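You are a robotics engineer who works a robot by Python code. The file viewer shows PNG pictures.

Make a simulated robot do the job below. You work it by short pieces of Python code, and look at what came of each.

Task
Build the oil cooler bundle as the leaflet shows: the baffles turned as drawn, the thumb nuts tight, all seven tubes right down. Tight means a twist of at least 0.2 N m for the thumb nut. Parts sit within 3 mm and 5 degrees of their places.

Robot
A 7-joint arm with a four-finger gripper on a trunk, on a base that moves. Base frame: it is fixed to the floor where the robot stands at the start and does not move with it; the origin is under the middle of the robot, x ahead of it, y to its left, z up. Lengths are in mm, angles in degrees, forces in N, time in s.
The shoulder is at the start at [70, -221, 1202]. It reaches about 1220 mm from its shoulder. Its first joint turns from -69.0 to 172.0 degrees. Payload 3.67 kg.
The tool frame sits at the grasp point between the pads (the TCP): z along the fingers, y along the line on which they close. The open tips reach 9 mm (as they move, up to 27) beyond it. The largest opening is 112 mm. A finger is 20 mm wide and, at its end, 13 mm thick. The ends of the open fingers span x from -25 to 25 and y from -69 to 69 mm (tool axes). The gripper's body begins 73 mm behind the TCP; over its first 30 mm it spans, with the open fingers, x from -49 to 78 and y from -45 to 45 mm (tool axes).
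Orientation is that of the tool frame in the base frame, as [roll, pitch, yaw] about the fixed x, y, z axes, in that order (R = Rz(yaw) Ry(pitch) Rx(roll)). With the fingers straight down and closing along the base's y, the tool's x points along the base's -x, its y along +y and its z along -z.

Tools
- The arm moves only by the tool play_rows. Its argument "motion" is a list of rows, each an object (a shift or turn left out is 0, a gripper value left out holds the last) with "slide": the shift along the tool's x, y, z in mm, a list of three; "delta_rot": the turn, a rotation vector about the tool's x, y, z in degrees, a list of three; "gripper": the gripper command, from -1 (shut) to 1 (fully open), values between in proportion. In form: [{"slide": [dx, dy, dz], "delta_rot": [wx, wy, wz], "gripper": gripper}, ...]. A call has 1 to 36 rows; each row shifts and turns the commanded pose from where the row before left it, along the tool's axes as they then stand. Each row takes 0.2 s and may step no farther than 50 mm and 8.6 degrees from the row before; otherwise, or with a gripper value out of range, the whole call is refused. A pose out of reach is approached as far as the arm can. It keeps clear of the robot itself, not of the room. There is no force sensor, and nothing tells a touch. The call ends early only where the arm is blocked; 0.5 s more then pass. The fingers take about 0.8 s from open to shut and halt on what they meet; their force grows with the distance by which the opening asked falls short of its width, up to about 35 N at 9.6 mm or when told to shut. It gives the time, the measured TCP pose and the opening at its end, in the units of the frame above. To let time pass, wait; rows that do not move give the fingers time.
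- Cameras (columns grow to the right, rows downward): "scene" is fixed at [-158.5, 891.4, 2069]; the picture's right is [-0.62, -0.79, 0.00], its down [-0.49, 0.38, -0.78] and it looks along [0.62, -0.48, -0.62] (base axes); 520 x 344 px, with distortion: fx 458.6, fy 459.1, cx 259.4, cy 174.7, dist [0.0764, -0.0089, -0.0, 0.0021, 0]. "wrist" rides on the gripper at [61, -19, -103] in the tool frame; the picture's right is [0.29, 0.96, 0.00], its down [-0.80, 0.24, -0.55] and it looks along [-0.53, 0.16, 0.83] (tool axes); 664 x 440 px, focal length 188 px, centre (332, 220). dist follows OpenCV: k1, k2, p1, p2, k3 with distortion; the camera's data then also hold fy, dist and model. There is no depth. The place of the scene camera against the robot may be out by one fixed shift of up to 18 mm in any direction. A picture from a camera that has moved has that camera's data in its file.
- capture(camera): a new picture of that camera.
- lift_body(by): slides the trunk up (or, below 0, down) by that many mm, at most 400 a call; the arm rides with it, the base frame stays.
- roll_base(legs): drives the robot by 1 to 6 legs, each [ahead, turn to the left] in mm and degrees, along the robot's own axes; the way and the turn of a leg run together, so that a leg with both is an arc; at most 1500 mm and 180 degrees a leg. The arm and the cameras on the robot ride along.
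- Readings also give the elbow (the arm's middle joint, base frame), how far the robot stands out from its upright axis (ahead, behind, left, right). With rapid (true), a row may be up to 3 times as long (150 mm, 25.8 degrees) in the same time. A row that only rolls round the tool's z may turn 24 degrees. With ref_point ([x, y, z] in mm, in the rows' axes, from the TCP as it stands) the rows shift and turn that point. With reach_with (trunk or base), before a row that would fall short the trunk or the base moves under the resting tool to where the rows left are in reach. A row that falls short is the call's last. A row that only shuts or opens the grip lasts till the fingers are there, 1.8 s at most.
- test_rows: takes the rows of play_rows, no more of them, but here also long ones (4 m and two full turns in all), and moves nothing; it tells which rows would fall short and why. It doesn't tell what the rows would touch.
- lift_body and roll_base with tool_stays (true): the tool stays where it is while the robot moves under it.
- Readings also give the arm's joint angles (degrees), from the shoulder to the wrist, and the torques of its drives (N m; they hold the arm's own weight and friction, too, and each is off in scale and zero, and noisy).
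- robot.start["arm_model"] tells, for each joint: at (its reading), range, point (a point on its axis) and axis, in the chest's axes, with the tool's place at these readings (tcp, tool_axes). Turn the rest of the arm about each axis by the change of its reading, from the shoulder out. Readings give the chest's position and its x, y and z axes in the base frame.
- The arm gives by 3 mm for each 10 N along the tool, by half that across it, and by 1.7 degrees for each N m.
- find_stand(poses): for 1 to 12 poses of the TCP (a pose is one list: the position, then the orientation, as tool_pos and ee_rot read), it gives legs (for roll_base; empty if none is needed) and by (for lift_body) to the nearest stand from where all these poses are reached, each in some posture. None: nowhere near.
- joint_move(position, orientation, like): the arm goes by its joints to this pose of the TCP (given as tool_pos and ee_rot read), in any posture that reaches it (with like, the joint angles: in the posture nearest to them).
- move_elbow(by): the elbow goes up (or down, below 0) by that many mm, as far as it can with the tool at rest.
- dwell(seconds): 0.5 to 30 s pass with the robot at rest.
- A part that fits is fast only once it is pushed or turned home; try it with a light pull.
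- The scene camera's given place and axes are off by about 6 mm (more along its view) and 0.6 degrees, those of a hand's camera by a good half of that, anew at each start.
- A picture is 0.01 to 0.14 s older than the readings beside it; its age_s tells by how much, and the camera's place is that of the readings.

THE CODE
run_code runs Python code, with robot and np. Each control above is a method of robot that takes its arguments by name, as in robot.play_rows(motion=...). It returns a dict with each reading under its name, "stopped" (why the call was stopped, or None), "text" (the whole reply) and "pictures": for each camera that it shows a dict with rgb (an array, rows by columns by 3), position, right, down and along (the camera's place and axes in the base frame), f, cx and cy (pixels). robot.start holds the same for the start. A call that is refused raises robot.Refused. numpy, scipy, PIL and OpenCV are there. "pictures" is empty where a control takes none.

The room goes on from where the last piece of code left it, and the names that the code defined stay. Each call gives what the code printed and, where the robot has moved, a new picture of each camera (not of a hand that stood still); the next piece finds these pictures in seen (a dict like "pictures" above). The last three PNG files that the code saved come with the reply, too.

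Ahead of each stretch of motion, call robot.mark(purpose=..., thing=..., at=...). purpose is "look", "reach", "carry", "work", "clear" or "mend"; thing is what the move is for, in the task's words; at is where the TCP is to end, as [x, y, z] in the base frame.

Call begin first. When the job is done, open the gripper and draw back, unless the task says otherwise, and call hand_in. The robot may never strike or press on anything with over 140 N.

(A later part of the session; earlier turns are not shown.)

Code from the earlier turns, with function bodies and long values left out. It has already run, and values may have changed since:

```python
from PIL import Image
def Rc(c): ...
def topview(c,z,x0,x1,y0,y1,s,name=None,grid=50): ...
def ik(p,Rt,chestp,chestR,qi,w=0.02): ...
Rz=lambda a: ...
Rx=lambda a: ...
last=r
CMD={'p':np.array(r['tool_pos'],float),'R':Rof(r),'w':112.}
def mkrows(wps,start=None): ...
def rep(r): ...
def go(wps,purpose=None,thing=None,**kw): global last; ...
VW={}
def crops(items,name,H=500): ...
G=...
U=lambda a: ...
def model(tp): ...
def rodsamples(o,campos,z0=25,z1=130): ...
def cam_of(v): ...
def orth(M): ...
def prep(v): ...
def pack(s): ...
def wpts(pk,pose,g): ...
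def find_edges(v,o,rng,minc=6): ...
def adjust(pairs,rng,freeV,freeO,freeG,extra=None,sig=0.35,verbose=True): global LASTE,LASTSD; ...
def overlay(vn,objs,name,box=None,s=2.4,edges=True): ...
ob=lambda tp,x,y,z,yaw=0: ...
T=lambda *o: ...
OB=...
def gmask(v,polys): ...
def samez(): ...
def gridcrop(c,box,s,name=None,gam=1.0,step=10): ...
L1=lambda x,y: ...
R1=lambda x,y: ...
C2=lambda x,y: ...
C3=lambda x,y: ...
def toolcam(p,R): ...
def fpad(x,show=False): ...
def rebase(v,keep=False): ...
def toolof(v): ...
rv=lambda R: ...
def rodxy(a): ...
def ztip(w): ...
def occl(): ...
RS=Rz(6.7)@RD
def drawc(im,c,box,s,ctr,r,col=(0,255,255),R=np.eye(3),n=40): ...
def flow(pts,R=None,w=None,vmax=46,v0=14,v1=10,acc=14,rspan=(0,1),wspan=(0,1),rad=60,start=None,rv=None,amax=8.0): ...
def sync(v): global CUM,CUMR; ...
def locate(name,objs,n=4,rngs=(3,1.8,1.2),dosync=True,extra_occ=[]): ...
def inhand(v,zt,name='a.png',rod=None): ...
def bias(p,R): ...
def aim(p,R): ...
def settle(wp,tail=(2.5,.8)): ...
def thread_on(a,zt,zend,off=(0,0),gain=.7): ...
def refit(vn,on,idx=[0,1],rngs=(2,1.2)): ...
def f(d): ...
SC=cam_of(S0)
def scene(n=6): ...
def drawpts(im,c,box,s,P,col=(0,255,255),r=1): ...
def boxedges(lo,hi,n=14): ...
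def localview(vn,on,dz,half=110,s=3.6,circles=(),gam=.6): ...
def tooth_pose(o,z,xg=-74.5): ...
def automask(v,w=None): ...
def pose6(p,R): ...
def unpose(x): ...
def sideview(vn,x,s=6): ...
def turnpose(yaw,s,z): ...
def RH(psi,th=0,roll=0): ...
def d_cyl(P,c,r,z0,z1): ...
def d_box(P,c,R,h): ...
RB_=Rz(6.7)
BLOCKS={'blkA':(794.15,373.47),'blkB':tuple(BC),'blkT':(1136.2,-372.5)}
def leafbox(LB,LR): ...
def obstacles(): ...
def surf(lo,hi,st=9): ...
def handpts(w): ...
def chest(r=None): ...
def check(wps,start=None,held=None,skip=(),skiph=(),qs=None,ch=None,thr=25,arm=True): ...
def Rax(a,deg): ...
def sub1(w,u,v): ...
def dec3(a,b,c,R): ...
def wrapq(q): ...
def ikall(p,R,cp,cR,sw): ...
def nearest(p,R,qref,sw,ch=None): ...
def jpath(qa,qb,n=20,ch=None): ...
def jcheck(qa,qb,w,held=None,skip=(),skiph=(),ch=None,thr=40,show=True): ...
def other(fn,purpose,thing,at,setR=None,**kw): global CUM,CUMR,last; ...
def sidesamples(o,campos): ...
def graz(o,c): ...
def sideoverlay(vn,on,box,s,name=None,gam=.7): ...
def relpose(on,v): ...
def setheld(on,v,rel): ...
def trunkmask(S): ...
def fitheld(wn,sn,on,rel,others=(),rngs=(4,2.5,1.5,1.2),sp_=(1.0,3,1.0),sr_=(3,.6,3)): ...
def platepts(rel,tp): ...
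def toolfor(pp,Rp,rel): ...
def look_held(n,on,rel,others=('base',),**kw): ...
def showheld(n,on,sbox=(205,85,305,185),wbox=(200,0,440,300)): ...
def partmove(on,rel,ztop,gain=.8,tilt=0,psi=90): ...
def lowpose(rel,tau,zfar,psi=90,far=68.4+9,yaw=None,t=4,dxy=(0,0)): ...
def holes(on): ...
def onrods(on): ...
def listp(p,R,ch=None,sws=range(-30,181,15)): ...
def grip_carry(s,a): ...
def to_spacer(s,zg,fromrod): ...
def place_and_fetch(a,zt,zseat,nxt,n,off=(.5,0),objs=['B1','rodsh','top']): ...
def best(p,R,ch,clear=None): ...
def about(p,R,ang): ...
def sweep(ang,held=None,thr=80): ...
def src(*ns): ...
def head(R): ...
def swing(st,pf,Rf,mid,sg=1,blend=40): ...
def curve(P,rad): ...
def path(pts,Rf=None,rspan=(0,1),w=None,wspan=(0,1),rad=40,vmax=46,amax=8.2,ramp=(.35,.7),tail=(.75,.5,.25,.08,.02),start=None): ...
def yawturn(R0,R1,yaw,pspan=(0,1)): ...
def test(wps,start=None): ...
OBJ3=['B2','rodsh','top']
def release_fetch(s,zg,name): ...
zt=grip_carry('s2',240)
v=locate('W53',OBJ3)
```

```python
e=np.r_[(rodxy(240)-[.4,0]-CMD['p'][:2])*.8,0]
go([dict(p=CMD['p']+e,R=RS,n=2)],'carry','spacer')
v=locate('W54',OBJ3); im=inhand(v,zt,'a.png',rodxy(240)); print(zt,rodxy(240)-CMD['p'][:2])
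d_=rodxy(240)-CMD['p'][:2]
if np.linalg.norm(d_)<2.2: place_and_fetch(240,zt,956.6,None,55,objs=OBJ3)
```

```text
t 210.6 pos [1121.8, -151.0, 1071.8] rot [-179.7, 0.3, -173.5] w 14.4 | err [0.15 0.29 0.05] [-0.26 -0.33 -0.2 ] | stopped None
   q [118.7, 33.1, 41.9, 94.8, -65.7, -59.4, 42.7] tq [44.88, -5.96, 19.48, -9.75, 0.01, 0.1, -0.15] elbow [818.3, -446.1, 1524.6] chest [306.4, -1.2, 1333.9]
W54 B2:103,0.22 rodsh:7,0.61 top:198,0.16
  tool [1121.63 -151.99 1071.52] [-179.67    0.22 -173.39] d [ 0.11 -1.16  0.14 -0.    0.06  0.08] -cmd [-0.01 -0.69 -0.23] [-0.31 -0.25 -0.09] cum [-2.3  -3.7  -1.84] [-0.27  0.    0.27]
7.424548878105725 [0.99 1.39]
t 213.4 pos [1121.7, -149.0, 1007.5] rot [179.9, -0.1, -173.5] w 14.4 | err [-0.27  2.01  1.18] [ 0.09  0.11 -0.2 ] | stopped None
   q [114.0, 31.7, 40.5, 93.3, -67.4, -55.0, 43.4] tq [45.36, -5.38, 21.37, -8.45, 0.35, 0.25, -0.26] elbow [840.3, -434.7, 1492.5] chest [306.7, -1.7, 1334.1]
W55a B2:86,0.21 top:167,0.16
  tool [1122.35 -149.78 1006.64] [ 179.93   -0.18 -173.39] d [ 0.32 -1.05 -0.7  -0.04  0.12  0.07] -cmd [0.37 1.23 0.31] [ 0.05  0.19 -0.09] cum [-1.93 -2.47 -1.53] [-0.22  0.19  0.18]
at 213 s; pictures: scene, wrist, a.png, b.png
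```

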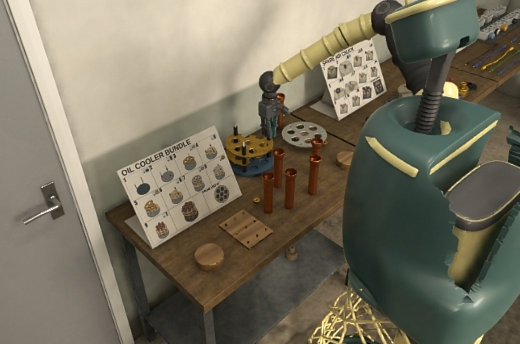

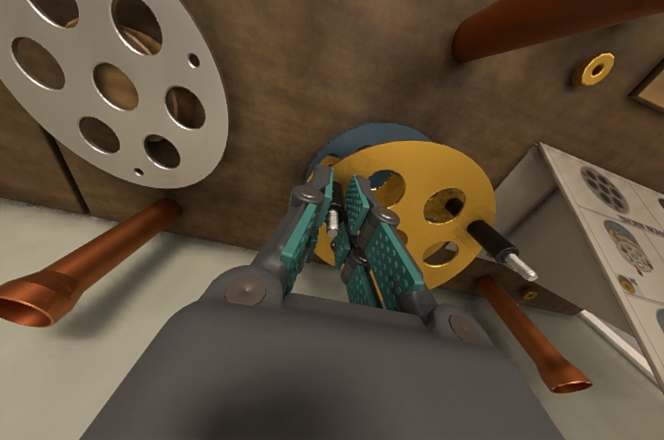

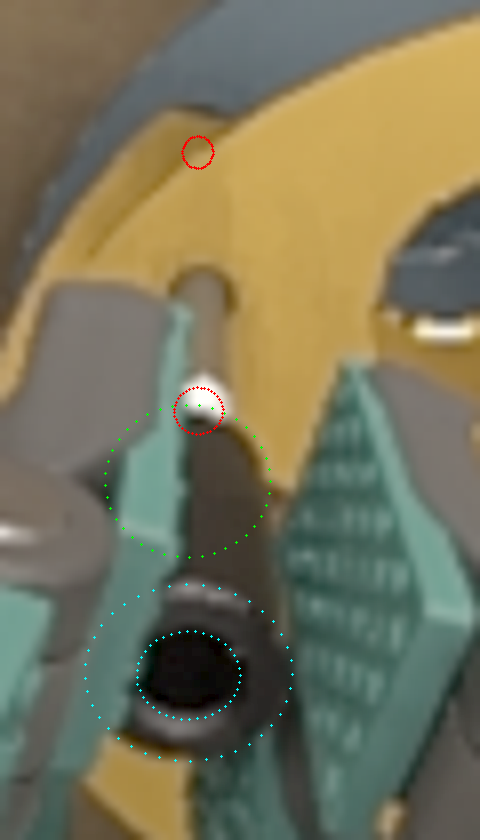

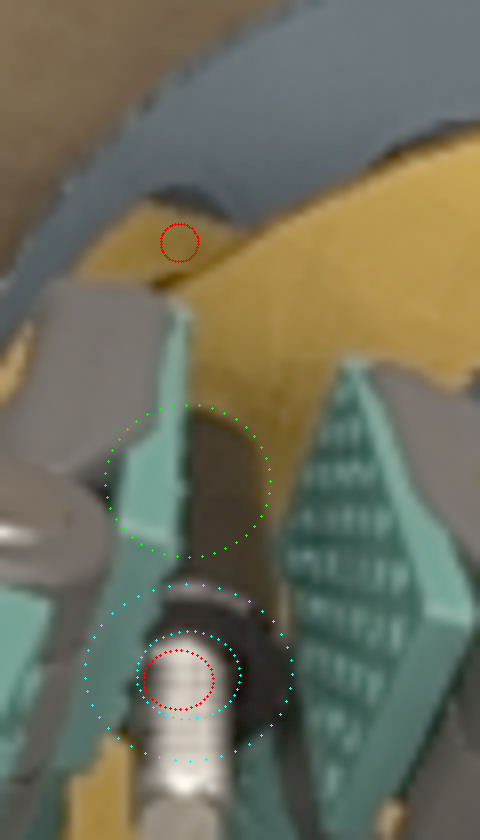

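```python
STACK=997.5
for vn in('W53','W55a'):
    b=OB['top']['pose'].copy(); refit(vn,'top',idx=[0,1,5]); OB['top']['pose']=b
print(G)
T0=OB['top']['pose']; 
def gripT(psi,d,back,th,z=886.5): 
    return np.r_[T0[:2],z]-back*U(psi)+d*U(psi+90),RH(psi,th)
for psi,d in((76,-29),(80,-25),(84,-20),(72,-33)):
  for th in(8,):
    pg,Rg=gripT(psi,d,80,th); hole=np.r_[T0[:2],886.5]+86.2*U(T0[5]+240)
    print(psi,d,th,pg,'rod hole in tool',Rg.T@(hole-pg)); check([dict(p=pg+[0,0,.1],R=Rg)],start=dict(p=pg,R=Rg,w=22),thr=40,arm=False)
pg,Rg=gripT(76,-29,80,8)
listp(pg,Rg,sws=range(-30,61,15))
tv=topview(VW['S47'],(850,1350),(-950,-300),870,2) if False else None
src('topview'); print(BLOCKS)
```

```text
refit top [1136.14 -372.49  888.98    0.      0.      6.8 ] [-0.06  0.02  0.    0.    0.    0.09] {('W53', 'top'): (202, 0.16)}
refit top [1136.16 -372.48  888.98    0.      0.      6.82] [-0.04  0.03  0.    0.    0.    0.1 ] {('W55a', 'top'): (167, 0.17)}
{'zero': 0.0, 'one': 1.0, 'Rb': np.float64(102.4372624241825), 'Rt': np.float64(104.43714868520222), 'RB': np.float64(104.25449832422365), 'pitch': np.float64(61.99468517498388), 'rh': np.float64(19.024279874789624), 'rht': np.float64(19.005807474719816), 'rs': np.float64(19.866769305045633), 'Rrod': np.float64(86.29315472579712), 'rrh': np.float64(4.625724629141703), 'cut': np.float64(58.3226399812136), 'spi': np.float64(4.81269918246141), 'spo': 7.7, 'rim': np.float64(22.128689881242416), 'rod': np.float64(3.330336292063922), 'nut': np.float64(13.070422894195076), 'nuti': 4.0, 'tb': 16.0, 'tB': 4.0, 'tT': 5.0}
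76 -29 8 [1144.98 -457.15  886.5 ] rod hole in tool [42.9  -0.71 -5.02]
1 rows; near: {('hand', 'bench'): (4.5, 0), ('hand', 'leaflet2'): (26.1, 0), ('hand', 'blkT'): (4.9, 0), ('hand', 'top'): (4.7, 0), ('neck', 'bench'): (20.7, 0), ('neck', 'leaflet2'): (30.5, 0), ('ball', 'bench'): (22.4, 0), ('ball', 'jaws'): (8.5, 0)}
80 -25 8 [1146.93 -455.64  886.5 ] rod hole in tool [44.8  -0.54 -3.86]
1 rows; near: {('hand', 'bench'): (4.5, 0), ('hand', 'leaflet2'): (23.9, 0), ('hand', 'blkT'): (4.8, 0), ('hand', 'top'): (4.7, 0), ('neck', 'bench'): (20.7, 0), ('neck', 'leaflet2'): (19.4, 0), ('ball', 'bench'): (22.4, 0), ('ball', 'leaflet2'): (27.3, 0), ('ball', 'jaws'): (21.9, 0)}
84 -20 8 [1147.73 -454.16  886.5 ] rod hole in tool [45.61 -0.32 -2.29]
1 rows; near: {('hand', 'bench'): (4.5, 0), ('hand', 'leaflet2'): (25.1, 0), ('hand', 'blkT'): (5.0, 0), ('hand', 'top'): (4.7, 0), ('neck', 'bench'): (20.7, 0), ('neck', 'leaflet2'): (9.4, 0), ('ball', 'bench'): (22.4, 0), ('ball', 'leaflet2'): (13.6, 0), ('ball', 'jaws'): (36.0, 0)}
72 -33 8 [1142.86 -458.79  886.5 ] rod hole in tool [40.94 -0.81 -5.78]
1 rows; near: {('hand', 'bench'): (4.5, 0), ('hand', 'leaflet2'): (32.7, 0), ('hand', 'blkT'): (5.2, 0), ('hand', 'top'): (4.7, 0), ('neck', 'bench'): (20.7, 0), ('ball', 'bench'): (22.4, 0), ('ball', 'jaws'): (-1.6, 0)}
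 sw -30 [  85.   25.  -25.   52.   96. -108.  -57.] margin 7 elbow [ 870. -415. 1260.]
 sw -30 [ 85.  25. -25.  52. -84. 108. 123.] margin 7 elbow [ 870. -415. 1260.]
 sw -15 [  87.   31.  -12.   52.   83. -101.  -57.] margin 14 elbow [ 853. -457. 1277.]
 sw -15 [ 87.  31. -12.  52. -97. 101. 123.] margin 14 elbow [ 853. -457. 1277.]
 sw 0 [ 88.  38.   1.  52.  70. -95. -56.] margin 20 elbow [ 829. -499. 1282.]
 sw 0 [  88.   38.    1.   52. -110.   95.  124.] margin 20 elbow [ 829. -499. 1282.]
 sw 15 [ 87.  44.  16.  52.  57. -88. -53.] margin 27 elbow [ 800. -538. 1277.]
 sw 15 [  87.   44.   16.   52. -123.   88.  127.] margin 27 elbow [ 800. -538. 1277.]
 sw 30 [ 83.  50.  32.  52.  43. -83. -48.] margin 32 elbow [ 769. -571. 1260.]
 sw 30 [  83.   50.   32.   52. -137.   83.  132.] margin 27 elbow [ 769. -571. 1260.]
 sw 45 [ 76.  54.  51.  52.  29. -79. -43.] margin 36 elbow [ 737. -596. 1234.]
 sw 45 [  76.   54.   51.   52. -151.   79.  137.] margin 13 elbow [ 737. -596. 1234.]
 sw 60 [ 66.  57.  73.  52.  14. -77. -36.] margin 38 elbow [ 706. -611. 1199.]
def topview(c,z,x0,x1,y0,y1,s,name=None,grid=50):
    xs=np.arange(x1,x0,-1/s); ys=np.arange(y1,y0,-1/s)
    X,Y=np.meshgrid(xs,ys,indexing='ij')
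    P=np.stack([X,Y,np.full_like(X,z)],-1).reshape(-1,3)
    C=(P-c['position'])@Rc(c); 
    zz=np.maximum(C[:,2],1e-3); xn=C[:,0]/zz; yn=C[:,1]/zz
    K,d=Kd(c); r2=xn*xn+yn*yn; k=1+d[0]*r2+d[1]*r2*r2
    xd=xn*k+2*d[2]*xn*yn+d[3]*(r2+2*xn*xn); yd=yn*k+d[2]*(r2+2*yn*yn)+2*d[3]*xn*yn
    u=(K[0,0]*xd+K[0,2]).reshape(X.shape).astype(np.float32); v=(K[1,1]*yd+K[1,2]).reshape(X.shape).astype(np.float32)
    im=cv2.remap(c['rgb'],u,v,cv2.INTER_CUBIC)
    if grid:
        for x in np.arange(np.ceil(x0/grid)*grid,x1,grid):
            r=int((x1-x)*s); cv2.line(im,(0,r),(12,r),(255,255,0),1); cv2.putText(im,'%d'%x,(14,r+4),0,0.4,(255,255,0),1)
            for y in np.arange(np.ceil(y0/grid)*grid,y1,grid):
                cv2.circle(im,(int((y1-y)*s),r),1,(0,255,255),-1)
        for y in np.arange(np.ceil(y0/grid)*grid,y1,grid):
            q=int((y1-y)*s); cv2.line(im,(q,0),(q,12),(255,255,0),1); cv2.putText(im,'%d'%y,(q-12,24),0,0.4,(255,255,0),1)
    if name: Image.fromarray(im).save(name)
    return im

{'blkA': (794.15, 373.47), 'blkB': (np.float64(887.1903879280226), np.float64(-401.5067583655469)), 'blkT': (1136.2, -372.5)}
at 213 s; pictures: none, as the robot has not moved
```

```python
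print(list(VW.keys()))
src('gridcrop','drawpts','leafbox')
def boxedges(c,R,h):
    P=[]
    for ax in range(3):
        for s1 in(-1,1):
            for s2 in(-1,1):
                for t in np.linspace(-1,1,15):
                    v=np.zeros(3); v[ax]=t; v[(ax+1)%3]=s1; v[(ax+2)%3]=s2; P.append(c+R@(v*h))
    return np.array(P)
JP=boxedges(np.array([1023,-790,870.]),RB_,np.array([40,95,21])); LP=boxedges(*leafbox(np.array([1155,-625,857.]),np.array([1200,-1043,857.])))
for k,v in VW.items():
    if k[0]=='W':
        try:
            c=cam_of(v); C=(np.array([1050,-700,885.])-c['position'])@Rc(c); u=C[:2]/C[2]*188+[332,220]
            if C[2]>0 and 0<u[0]<664 and 0<u[1]<440: print(k,u.round(0),round(np.linalg.norm(C)))
        except Exception as e: pass
```

```text
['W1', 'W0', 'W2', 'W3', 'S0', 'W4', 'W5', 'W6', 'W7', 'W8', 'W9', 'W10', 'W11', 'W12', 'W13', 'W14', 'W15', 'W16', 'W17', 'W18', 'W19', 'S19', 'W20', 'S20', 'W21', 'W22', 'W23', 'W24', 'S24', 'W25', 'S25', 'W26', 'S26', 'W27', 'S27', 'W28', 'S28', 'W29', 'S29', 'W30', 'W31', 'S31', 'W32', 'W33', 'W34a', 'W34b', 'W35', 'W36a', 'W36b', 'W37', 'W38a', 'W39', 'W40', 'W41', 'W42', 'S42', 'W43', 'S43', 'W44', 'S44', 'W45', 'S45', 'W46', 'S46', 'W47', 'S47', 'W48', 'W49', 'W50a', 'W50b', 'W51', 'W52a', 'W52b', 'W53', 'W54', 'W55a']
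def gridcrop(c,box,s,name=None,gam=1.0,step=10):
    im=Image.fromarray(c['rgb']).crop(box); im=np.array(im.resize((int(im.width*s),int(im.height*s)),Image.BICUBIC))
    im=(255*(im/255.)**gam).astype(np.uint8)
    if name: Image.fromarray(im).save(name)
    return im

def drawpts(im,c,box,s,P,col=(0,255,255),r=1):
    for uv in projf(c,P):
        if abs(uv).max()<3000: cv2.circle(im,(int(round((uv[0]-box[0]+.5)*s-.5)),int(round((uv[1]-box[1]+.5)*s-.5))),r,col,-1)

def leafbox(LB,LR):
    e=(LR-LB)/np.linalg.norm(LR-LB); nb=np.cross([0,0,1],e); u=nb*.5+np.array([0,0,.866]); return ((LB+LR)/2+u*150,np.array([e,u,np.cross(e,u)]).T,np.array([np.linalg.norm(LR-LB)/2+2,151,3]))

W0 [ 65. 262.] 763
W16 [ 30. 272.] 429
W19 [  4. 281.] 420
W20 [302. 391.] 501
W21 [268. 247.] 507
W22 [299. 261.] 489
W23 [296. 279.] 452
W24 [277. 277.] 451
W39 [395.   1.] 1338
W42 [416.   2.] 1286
at 213 s; pictures: none, as the robot has not moved
```

```python
ims=[]
for k,box in(('W21',(190,170,350,300)),('W24',(200,200,360,330))):
    v=VW[k]; im=gridcrop(v,box,6,gam=.7); drawpts(im,cam_of(v),box,6,JP); drawpts(im,cam_of(v),box,6,LP,(255,0,0)); ims.append(im)
Image.fromarray(np.vstack(ims)).save('a.png')
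v=VW['S0']; box=(300,30,460,160); im=gridcrop(v,box,6,gam=.7); drawpts(im,SC,box,6,JP); drawpts(im,SC,box,6,LP,(255,0,0)); Image.fromarray(im).save('b.png')
```

```text
at 213 s; pictures: a.png, b.png
```

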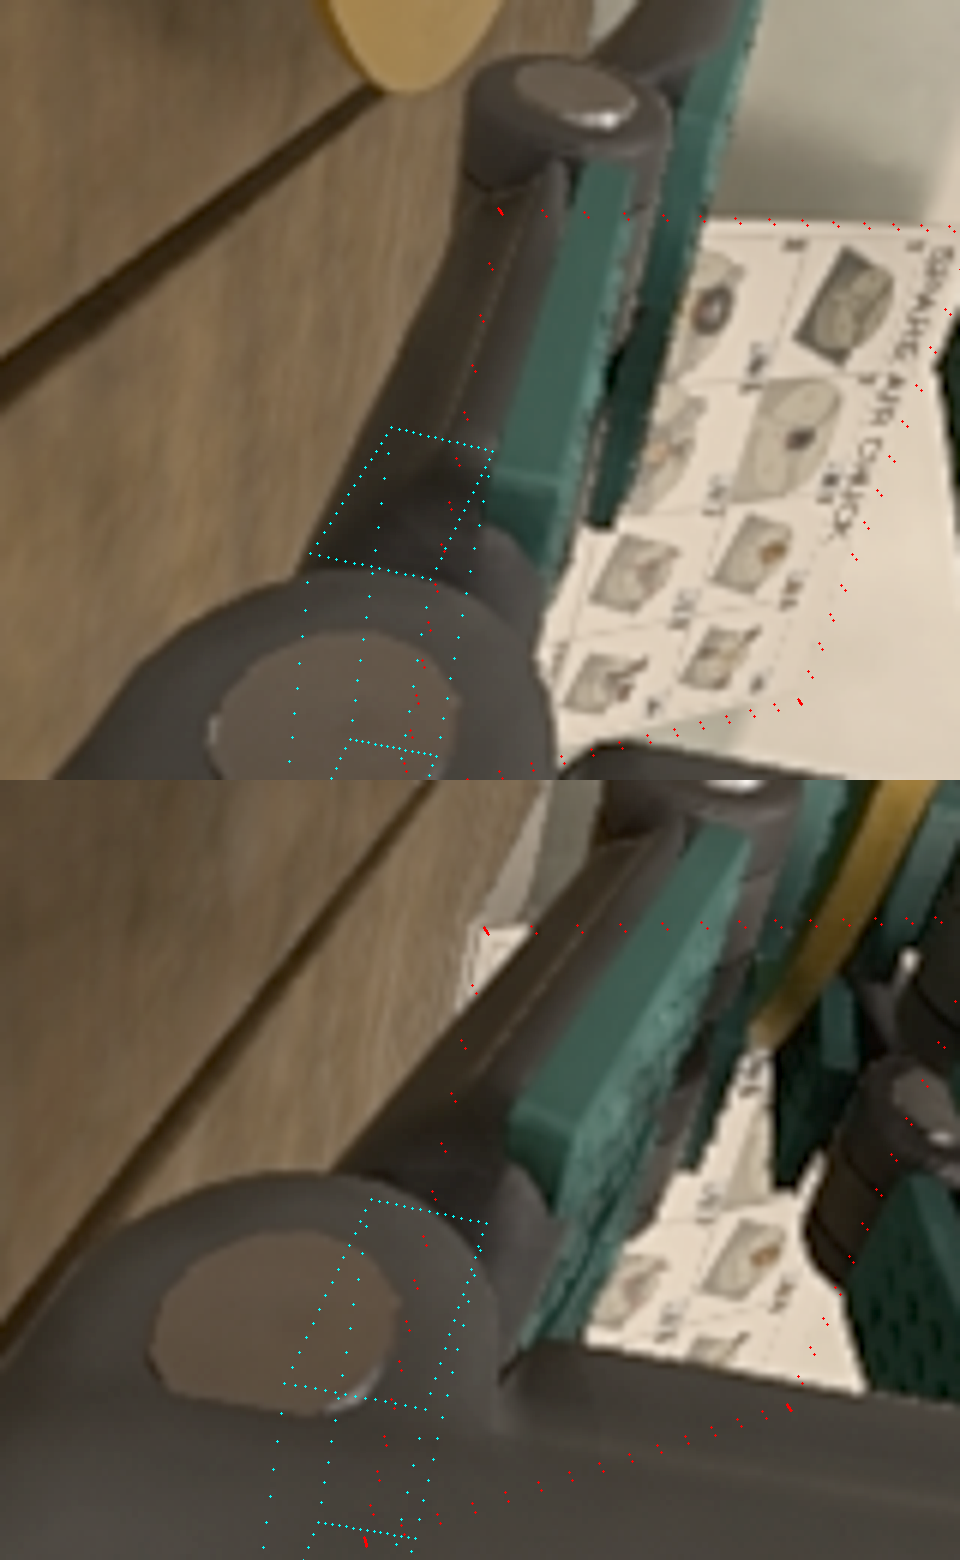

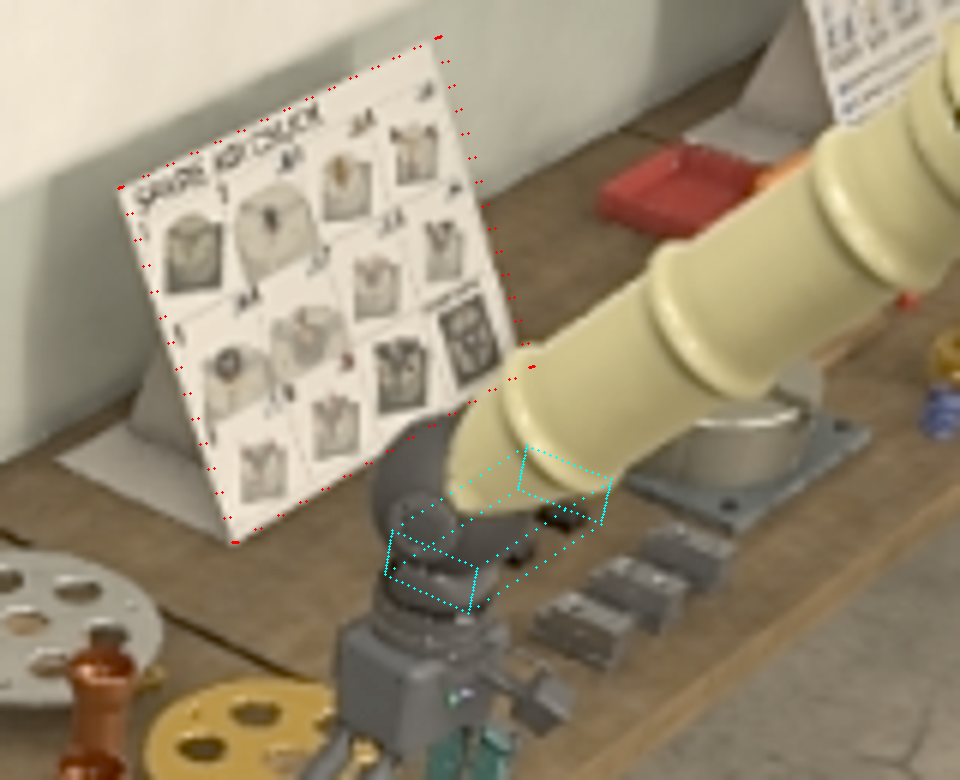

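```python
ims=[]; box=(310,90,430,160)
for k in('S19','S20','S24','S29','S31','S42'):
    im=gridcrop(VW[k],box,5,gam=.7); drawpts(im,SC,box,5,JP); ims.append(im)
Image.fromarray(np.vstack([np.hstack(ims[i:i+2]) for i in(0,2,4)])).save('a.png')
```

```text
at 213 s; pictures: a.png
```

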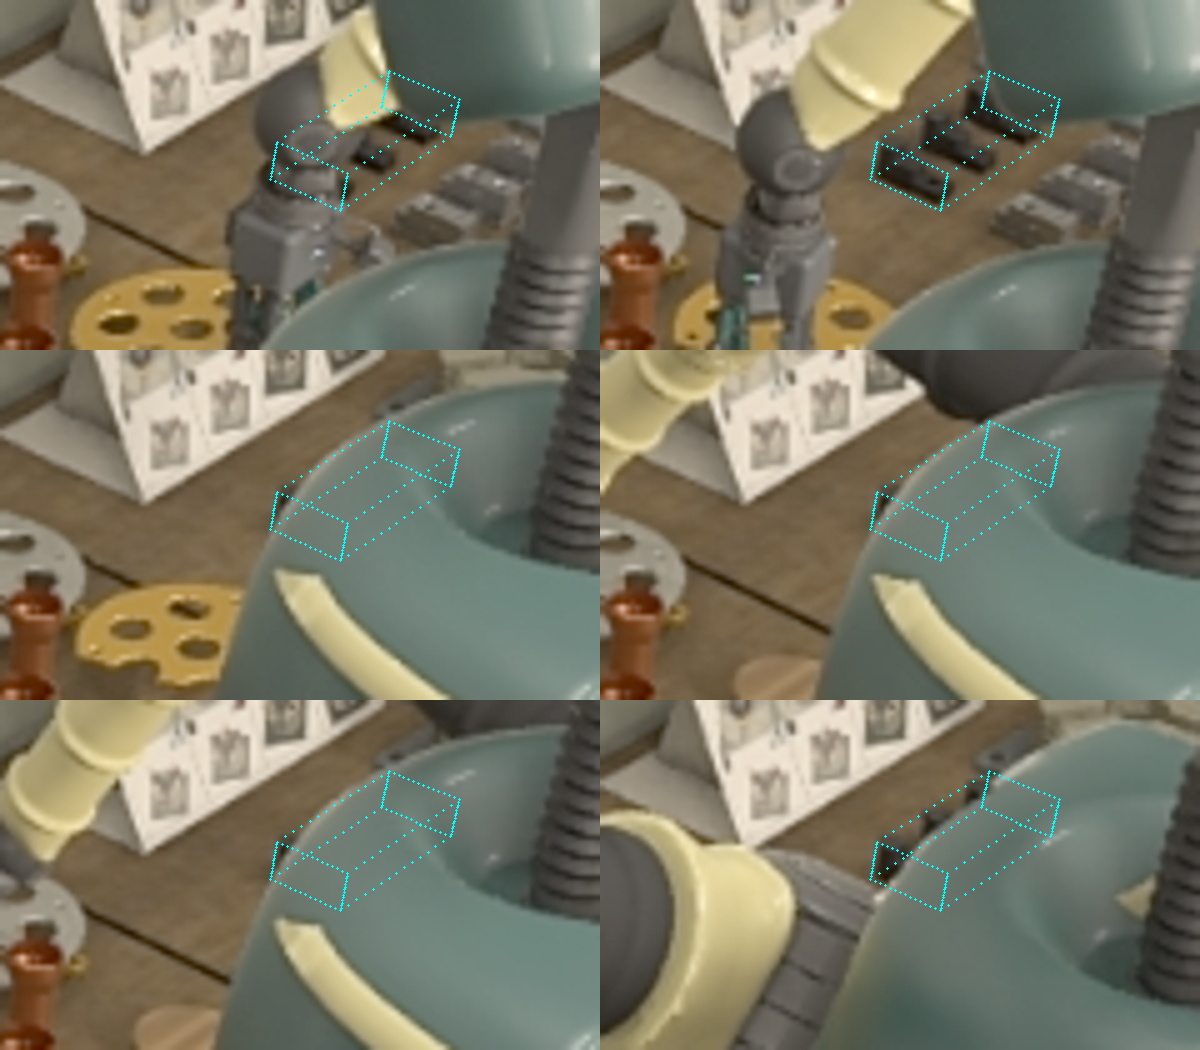

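```python
PSI,DD=79,-26
c0=CMD['p'].copy(); ph=np.r_[c0[0],c0[1]-6,1095]
qa,_=ik(ph,RS,*chest(),np.array(last['joint angles'],float)); print(qa)
for th,zz,bk in((22,945,150),(25,960,150),(30,975,145)):
    p2,R2=gripT(PSI,DD,bk,th,zz)
    for sw in(10,25):
        qb=nearest(p2,R2,np.array([90,45,15,55,-115,80,120]),sw); print(th,zz,sw,qb.round(0)); jcheck(qa,qb,30,thr=60)
```

```text
[120.27  33.69  42.22  94.8  -64.26 -60.99  41.49]
22 945 10 [ 100.   45.    3.   56. -132.   85.  130.]
near {('hand', 'rod240'): (30.6, 1), ('hand', 'wall'): (-25.6, 11), ('hand', 'tF'): (-15.3, 10), ('neck', 'tF'): (49.0, 11), ('hand', 'top'): (21.2, 22), ('hand', 'leaflet2'): (22.0, 21), ('neck', 'leaflet2'): (40.7, 20), ('hand', 'bench'): (57.2, 23)}
[[1122.0, -156.0, 1095.0], [1210.0, -204.0, 1053.0], [1279.0, -259.0, 1026.0], [1322.0, -313.0, 1011.0], [1338.0, -361.0, 999.0], [1324.0, -402.0, 987.0], [1282.0, -439.0, 971.0], [1216.0, -478.0, 954.0], [1133.0, -525.0, 945.0]]
22 945 25 [  98.   51.   17.   56. -146.   80.  135.]
near {('hand', 'rod240'): (34.1, 1), ('hand', 'wall'): (-38.0, 11), ('hand', 'tF'): (-6.4, 11), ('hand', 'leaflet2'): (24.5, 22), ('neck', 'leaflet2'): (43.0, 21), ('hand', 'top'): (26.5, 23), ('hand', 'bench'): (57.8, 24)}
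[[1122.0, -156.0, 1095.0], [1215.0, -200.0, 1064.0], [1288.0, -252.0, 1047.0], [1334.0, -303.0, 1039.0], [1350.0, -349.0, 1031.0], [1335.0, -390.0, 1018.0], [1291.0, -429.0, 996.0], [1222.0, -472.0, 969.0], [1133.0, -525.0, 945.0]]
25 960 10 [ 104.   44.    0.   58. -133.   82.  130.]
near {('hand', 'rod240'): (31.4, 1), ('hand', 'wall'): (-21.0, 11), ('hand', 'tF'): (-14.0, 10), ('hand', 'leaflet2'): (31.0, 21), ('hand', 'top'): (34.9, 22), ('neck', 'leaflet2'): (50.9, 20)}
[[1122.0, -156.0, 1095.0], [1208.0, -205.0, 1056.0], [1275.0, -261.0, 1032.0], [1318.0, -314.0, 1019.0], [1333.0, -362.0, 1010.0], [1320.0, -402.0, 999.0], [1279.0, -438.0, 984.0], [1215.0, -478.0, 969.0], [1133.0, -525.0, 960.0]]
25 960 25 [ 102.   51.   14.   58. -147.   78.  136.]
near {('hand', 'rod240'): (35.0, 1), ('hand', 'wall'): (-33.2, 11), ('hand', 'tF'): (-7.3, 17), ('hand', 'leaflet2'): (33.5, 22), ('neck', 'leaflet2'): (54.1, 21), ('hand', 'top'): (40.6, 23)}
[[1122.0, -156.0, 1095.0], [1213.0, -203.0, 1067.0], [1284.0, -255.0, 1053.0], [1329.0, -307.0, 1048.0], [1345.0, -352.0, 1043.0], [1331.0, -392.0, 1031.0], [1288.0, -430.0, 1010.0], [1221.0, -473.0, 983.0], [1133.0, -525.0, 960.0]]
30 975 10 [ 108.   43.   -3.   62. -136.   78.  131.]
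near {('hand', 'rod240'): (32.4, 1), ('hand', 'wall'): (-14.4, 11), ('hand', 'tF'): (-12.0, 11), ('hand', 'leaflet2'): (44.6, 21), ('hand', 'top'): (48.4, 22)}
[[1122.0, -156.0, 1095.0], [1205.0, -206.0, 1059.0], [1270.0, -261.0, 1039.0], [1311.0, -314.0, 1028.0], [1326.0, -359.0, 1021.0], [1314.0, -397.0, 1011.0], [1275.0, -433.0, 998.0], [1214.0, -473.0, 983.0], [1134.0, -520.0, 975.0]]
30 975 25 [ 108.   50.   11.   62. -150.   73.  138.]
near {('hand', 'rod240'): (36.1, 1), ('hand', 'wall'): (-26.5, 11), ('hand', 'tF'): (-2.7, 17), ('hand', 'leaflet2'): (47.0, 22), ('hand', 'top'): (54.0, 23)}
[[1122.0, -156.0, 1095.0], [1210.0, -205.0, 1070.0], [1279.0, -258.0, 1061.0], [1323.0, -308.0, 1058.0], [1338.0, -352.0, 1055.0], [1325.0, -390.0, 1045.0], [1284.0, -426.0, 1025.0], [1219.0, -468.0, 999.0], [1134.0, -520.0, 975.0]]
at 213 s; pictures: none, as the robot has not moved
```

```python
p2,R2=gripT(PSI,DD,146,16,896)
st1=dict(CMD,w=34)
pts=[[c0[0],c0[1],1085],[1105,-380,1075],[p2[0]-6,p2[1]-8,975],p2]
wp=path(pts,R2,rspan=(.14,.95),w=28,wspan=(.3,.6),start=st1,rad=[22,70,45])
q=check(wp,start=st1,thr=45); test(wp)
pg,Rg=gripT(PSI,DD,80,10)
_,st2=mkrows(wp,st1); check(path([pg],Rg,vmax=16,start=st2),start=st2,qs=q,thr=30)
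```

```text
17 rows; near: {('hand', 'rod240'): (7.8, 0), ('hand', 'B2'): (30.4, 0), ('hand', 'leaflet2'): (10.7, 16), ('hand', 'top'): (17.8, 16), ('hand', 'bench'): (11.6, 16), ('ball', 'jaws'): (31.6, 16), ('hand', 'jaws'): (44.3, 15), ('neck', 'jaws'): (38.3, 16)}
  q min [ 70.46  31.99  40.84  47.15 -66.83 -81.11 -33.75   0.  ] max [119.53  68.58  68.18  96.02   7.25 -55.63  43.03   0.  ] end [ 70.46  58.4   68.18  47.15   7.25 -81.11 -33.75   0.  ] elbow [ 705.83 -618.34 1220.14]
17 every row is in reach
9 rows; near: {('hand', 'bench'): (4.2, 8), ('hand', 'leaflet2'): (10.3, 1), ('hand', 'top'): (6.6, 7), ('ball', 'jaws'): (21.5, 4), ('hand', 'blkT'): (5.9, 8), ('neck', 'leaflet2'): (24.8, 8), ('forearm', 'jaws'): (26.6, 8), ('neck', 'bench'): (25.7, 8), ('ball', 'bench'): (30.0, 8)}
  q min [ 67.94  55.94  68.36  47.43   7.6  -80.92 -35.55   0.  ] max [ 70.28  58.25  70.68  50.    11.86 -78.96 -33.86   0.  ] end [ 67.94  55.94  70.68  50.    11.86 -78.96 -35.55   0.  ] elbow [ 717.11 -603.74 1202.42]
at 213 s; pictures: scene, wrist
```

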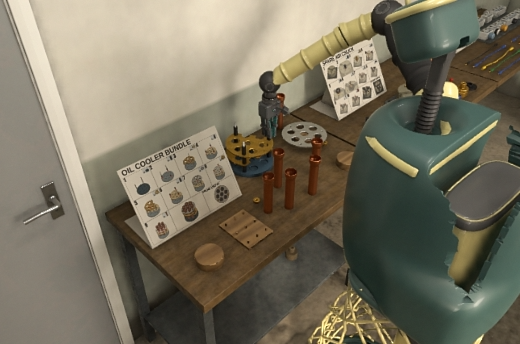

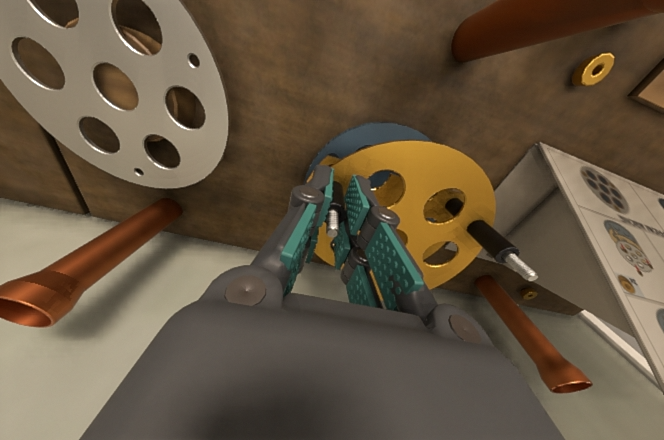

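```python
PSI,DD=77,-26
p2,R2=gripT(PSI,DD,144,17,901)
pts=[[c0[0],c0[1],1085],[1105,-380,1075],[p2[0]-6,p2[1]-6,975],p2]
wp=path(pts,R2,rspan=(.14,.95),w=24,wspan=(.3,.6),start=st1,rad=[22,70,45])
q=check(wp,start=st1,thr=30)
go([dict(w=20),dict(w=34)],'clear','spacer')
go(wp,'reach','top plate')
v=locate('W56',['top','B2','B1'],n=6)
S=scene(8); VW['S56']=S; S['occl']=[]; trunkmask(S)
Image.fromarray(sideoverlay('W56','top',(200,0,440,300),4.4)).save('a.png')
gridcrop(S,(215,85,345,185),8,'b.png',gam=.7);
```

```text
17 rows; near: {('hand', 'rod240'): (7.8, 0), ('hand', 'top'): (17.8, 15), ('hand', 'leaflet2'): (20.6, 16), ('hand', 'bench'): (18.2, 16)}
  q min [ 72.01  31.98  40.84  51.94 -66.84 -76.7  -33.18   0.  ] max [119.52  69.46  67.42  96.12   6.95 -54.97  43.04   0.  ] end [ 72.01  60.84  67.42  51.94   6.95 -76.7  -33.18   0.  ] elbow [ 692.09 -631.98 1233.03]
t 214.3 pos [1121.5, -148.6, 1007.6] rot [179.6, 0.2, -173.6] w 34.2 | err [-0.85  1.18  0.96] [ 0.37 -0.34 -0.21] | stopped None
   q [114.1, 31.9, 40.5, 93.5, -67.5, -54.6, 43.4] tq [45.08, -3.73, 19.71, -8.87, 0.03, 0.13, -0.29] elbow [836.8, -433.5, 1494.5] chest [306.4, -1.6, 1334.1]
t 218.7 pos [1126.0, -516.8, 902.2] rot [106.8, -0.1, 166.8] w 23.6 | err [-3.14  1.87  1.2 ] [ 0.22  0.05 -0.2 ] | stopped None
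   q [73.2, 61.0, 65.5, 52.7, 8.2, -76.4, -33.7] tq [35.08, 8.61, 16.56, -4.9, 0.91, -0.72, -0.25] elbow [690.2, -630.3, 1234.6] chest [306.6, 0.2, 1332.6]
W56 top:168,0.24 B2:125,0.22 B1:93,0.20
  tool [1126.51 -517.42  900.45] [106.79  -0.03 166.81] d [-0.   -0.75 -1.17  0.01 -0.02 -0.05] -cmd [-2.63  1.24 -0.55] [ 0.21 -0.02 -0.19] cum [-4.56 -1.23 -2.08] [-0.01  0.17 -0.01]
at 219 s; pictures: scene, wrist, a.png, b.png
```

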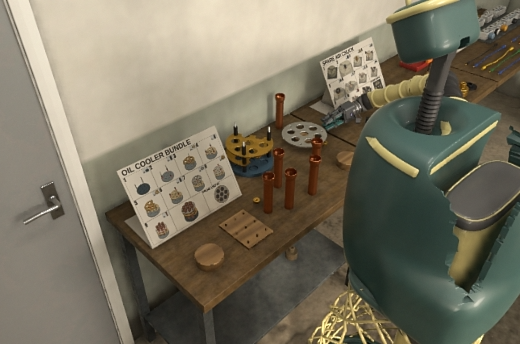

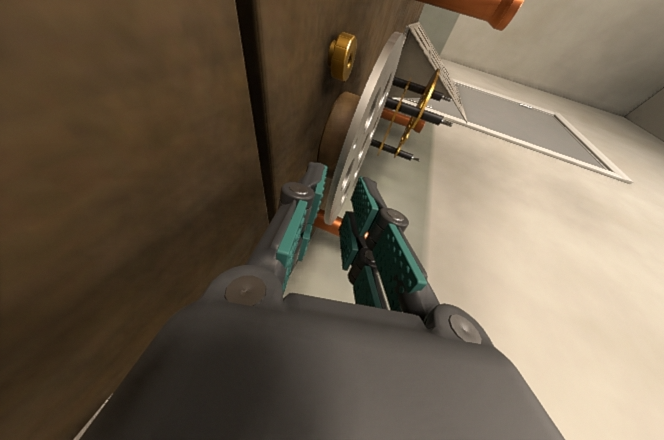

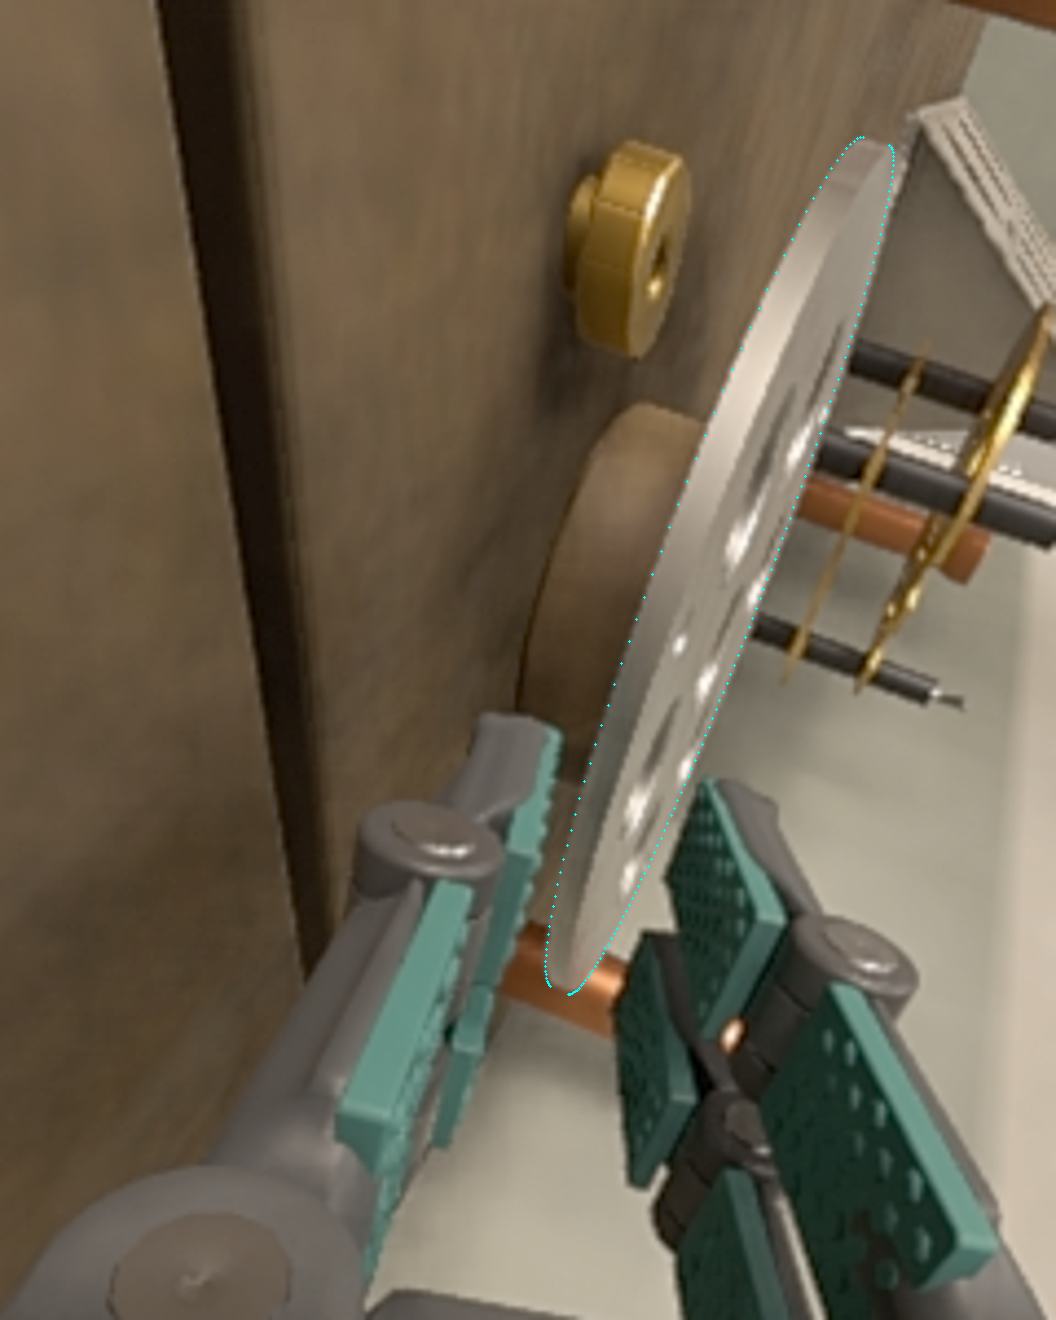

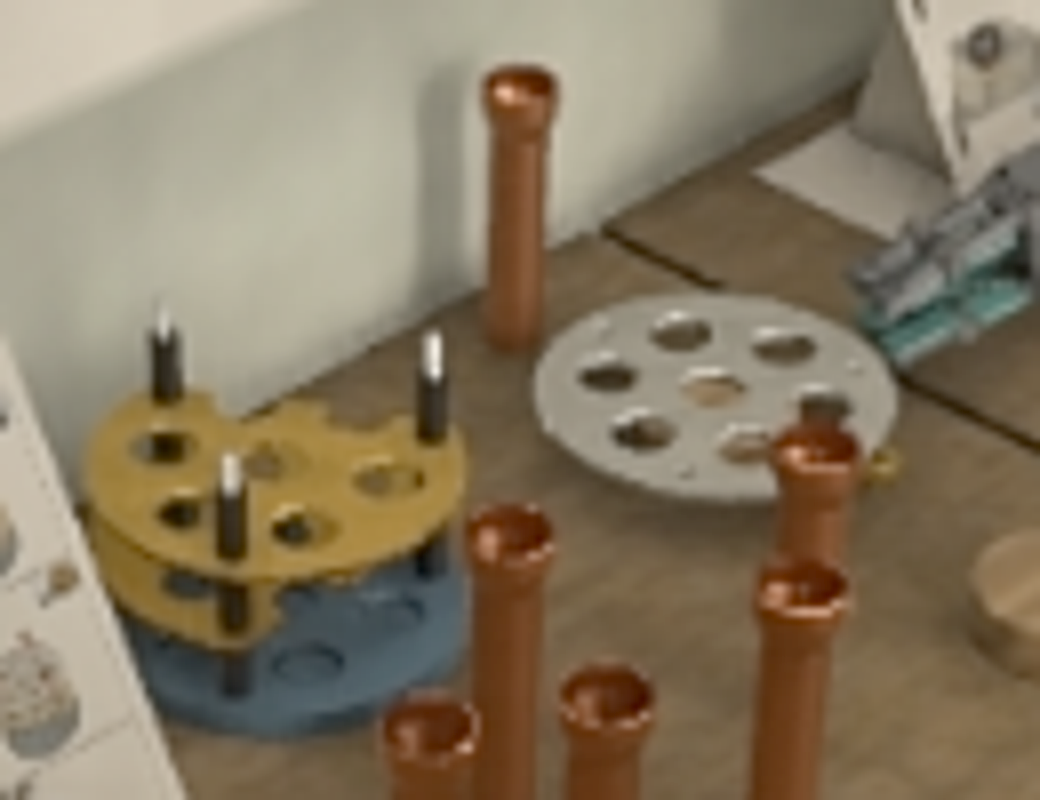

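```python
pg,Rg=gripT(PSI,DD,80,10,887.5); pm,_=gripT(PSI,DD,128,15,893.5)
wp=path([pm,pg],Rg,vmax=16,rad=15,ramp=(.4,.8),tail=(.7,.35,.12,.03))
check(wp,thr=15)
go(wp,'reach','top plate')
v=locate('W57',['top','B2','B1'],n=6)
Image.fromarray(sideoverlay('W57','top',(200,0,440,300),4.4)).save('a.png')
print(pg-CMD['p'],relpose('top',v))
```

```text
8 rows; near: {('hand', 'top'): (5.4, 3), ('hand', 'bench'): (7.2, 7), ('ball', 'jaws'): (14.7, 4), ('hand', 'blkT'): (5.5, 7)}
  q min [ 69.23  57.32  65.8   51.84   8.94 -76.86 -36.43   0.  ] max [ 72.49  60.57  68.54  52.66  14.08 -76.43 -34.12   0.  ] end [ 69.23  57.32  68.54  52.66  14.08 -76.43 -36.43   0.  ] elbow [ 710.42 -610.21 1210.15]
t 221.5 pos [1146.0, -457.8, 888.7] rot [100.1, -0.1, 167.1] w 23.6 | err [ 2.46 -1.49  1.2 ] [-0.08  0.12  0.1 ] | stopped None
   q [69.9, 57.1, 67.8, 52.5, 14.3, -76.5, -36.3] tq [37.44, 7.92, 15.74, -4.59, 0.96, -1.07, -0.32] elbow [711.8, -609.6, 1212.8] chest [307.3, -1.6, 1332.0]
W57 top:19,0.52 B2:114,0.17 B1:108,0.24
  tool [1145.92 -458.16  887.37] [100.09  -0.06 167.17] d [-0.05 -0.16 -0.97  0.01 -0.    0.  ] -cmd [ 2.39 -1.85 -0.13] [-0.07  0.08  0.17] cum [-2.18 -3.08 -2.21] [-0.09  0.24  0.16]
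[-2.39  1.85  0.13] (array([28.5 , 15.81, 79.82]), array([[-0.94,  0.33,  0.  ],
       [ 0.06,  0.16,  0.98],
       [ 0.33,  0.93, -0.18]]))
at 222 s; pictures: scene, wrist, a.png
```

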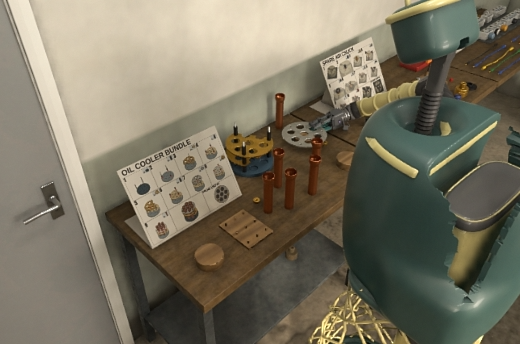

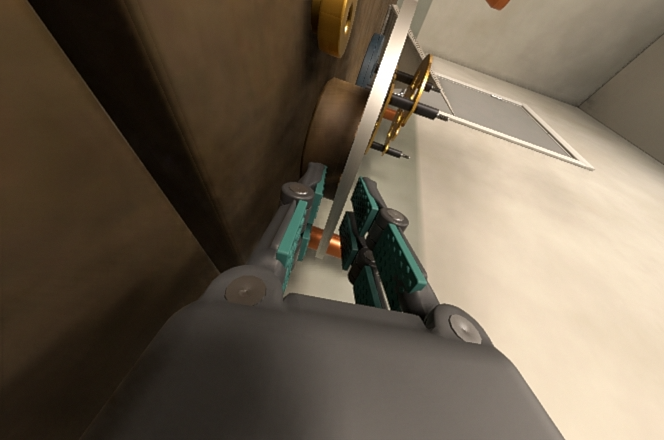

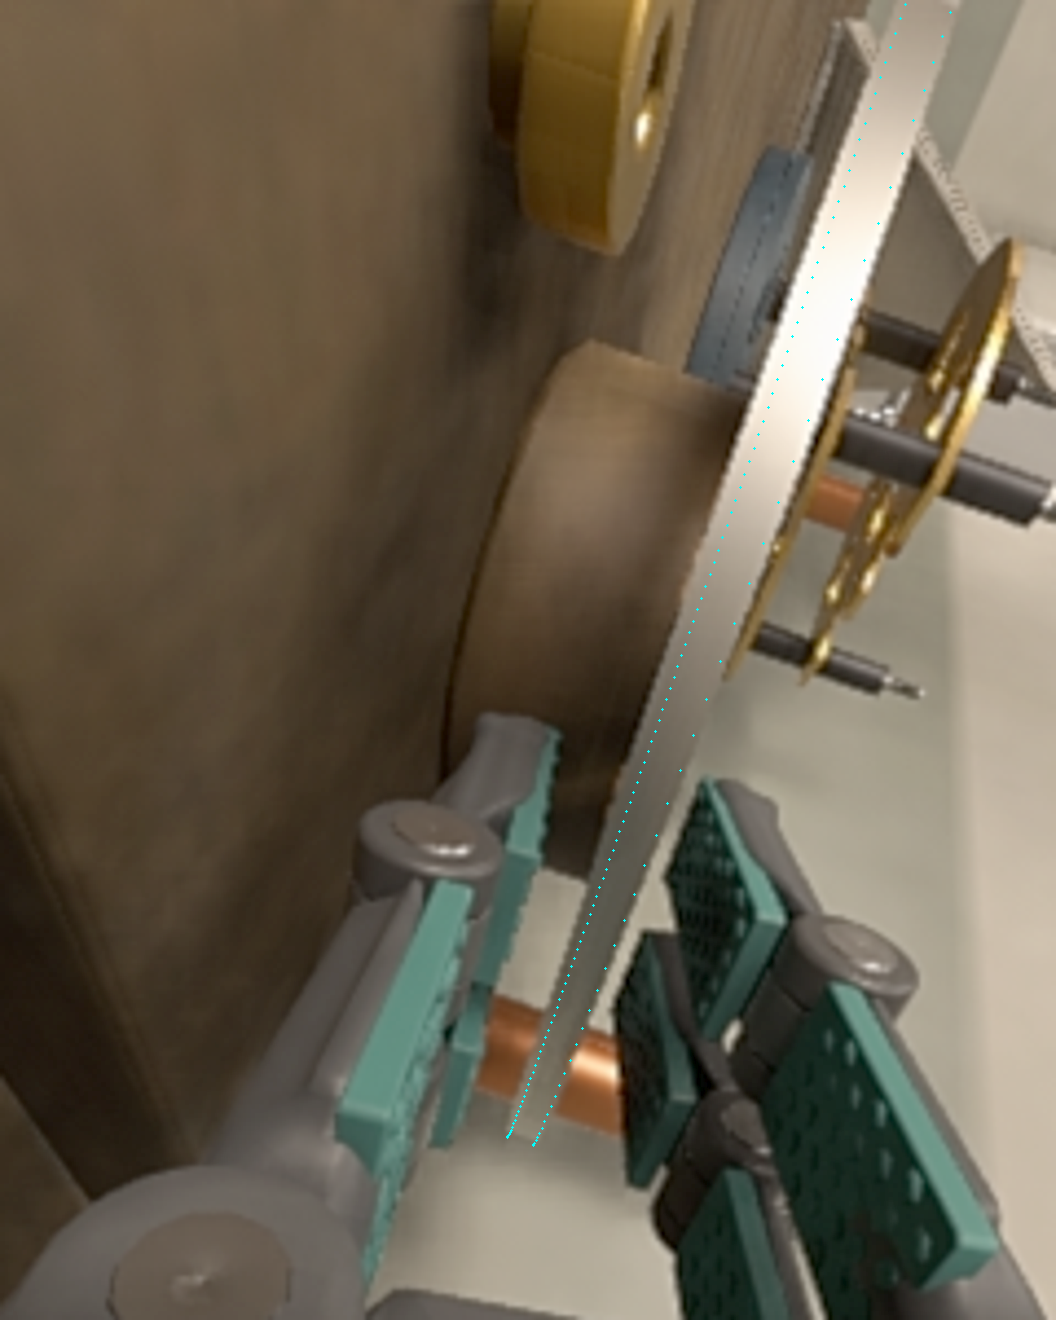

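```python
G['tT']=6.0
c0=CMD['p'].copy()
go([dict(p=c0+np.r_[U(PSI)[:2]*1.2,0],w=15),dict(p=c0+np.r_[U(PSI)[:2]*1.2,3],R=RH(PSI,8),w=6),dict(w=0),dict(n=1)],'reach','top plate')
c0=CMD['p'].copy()
wp=[dict(p=c0+[0,0,4],R=RH(PSI,6)),dict(p=c0+[0,0,9],R=RH(PSI,3.5)),dict(p=c0+[0,0,16],R=RH(PSI,1)),dict(p=c0+[0,0,26],R=RH(PSI,-1)),dict(p=c0+[0,0,35],R=RH(PSI,-2)),dict(p=c0+[0,0,40],R=RH(PSI,-2.5))]
check(wp,thr=15,skip=('top',))
go(wp,'carry','top plate')
OB['top']['gone']=True; OB['Th']=dict(type='top',pose=OB['top']['pose'].copy())
REL=(np.array([28.5,3-2.5,79.5]),Rx(3)@RH(PSI,0).T@Rz(6.8))
rel=look_held('58','Th',REL,others=('B2','B1'))
showheld('58','Th',sbox=(255,85,355,185))
```

```text
t 222.6 pos [1146.0, -456.0, 892.8] rot [95.7, 0.3, 167.1] w 7.9 | err [-0.19  0.99  2.43] [ 2.17 -0.81  0.11] | stopped None
   q [67.9, 56.2, 69.4, 50.6, 17.5, -79.8, -37.4] tq [34.0, 9.89, 13.77, -7.0, 0.02, 0.24, -0.23] elbow [714.6, -603.5, 1201.7] chest [307.0, -1.4, 1332.0]
6 rows; near: {('hand', 'bench'): (8.9, 0), ('hand', 'blkT'): (4.0, 1), ('ball', 'jaws'): (8.0, 2), ('forearm', 'jaws'): (11.7, 2)}
  q min [ 66.49  56.07  69.26  49.86  17.28 -84.3  -37.67   0.  ] max [ 68.13  57.05  72.24  51.36  22.11 -79.56 -37.17   0.  ] end [ 66.98  57.05  72.24  51.36  22.11 -84.3  -37.17   0.  ] elbow [ 708.96 -610.04 1199.44]
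t 224.3 pos [1146.1, -458.1, 929.5] rot [87.8, 0.2, 166.8] w 6.9 | err [-0.09 -1.11 -0.87] [-0.34 -0.13 -0.2 ] | stopped None
   q [66.6, 57.6, 73.8, 52.6, 20.5, -82.8, -37.1] tq [45.24, 10.23, 24.78, -3.28, 3.1, -3.22, 0.12] elbow [705.8, -612.3, 1202.5] chest [308.9, -7.1, 1332.3]
{'W58/Th': (56, 0.15), 'S58/Th': (202, 0.13), 'W58/B2': (58, 0.45), 'W58/B1': (121, 0.22)}
  part [1136.72 -372.38  930.32] [-1.41 -0.85  6.46] sd [0.67 0.69 0.5  0.29 0.17 0.44] | in hand [28.13 -0.93 80.76] [ 0.08 -0.22 -0.98] | tool [1145.85 -457.4   928.52] [ 87.96   0.31 166.92] d [ 0.07  0.63 -0.41 -0.11 -0.03  0.07]
  hole at rod 240 off [  99.94 -212.21] z 925.6
  hole at rod 240 off [ -37.04 -152.54] z 921.8
  hole at rod 240 off [ -20.28 -301.01] z 925.5
at 224 s; pictures: scene, wrist, b.png, a.png
```

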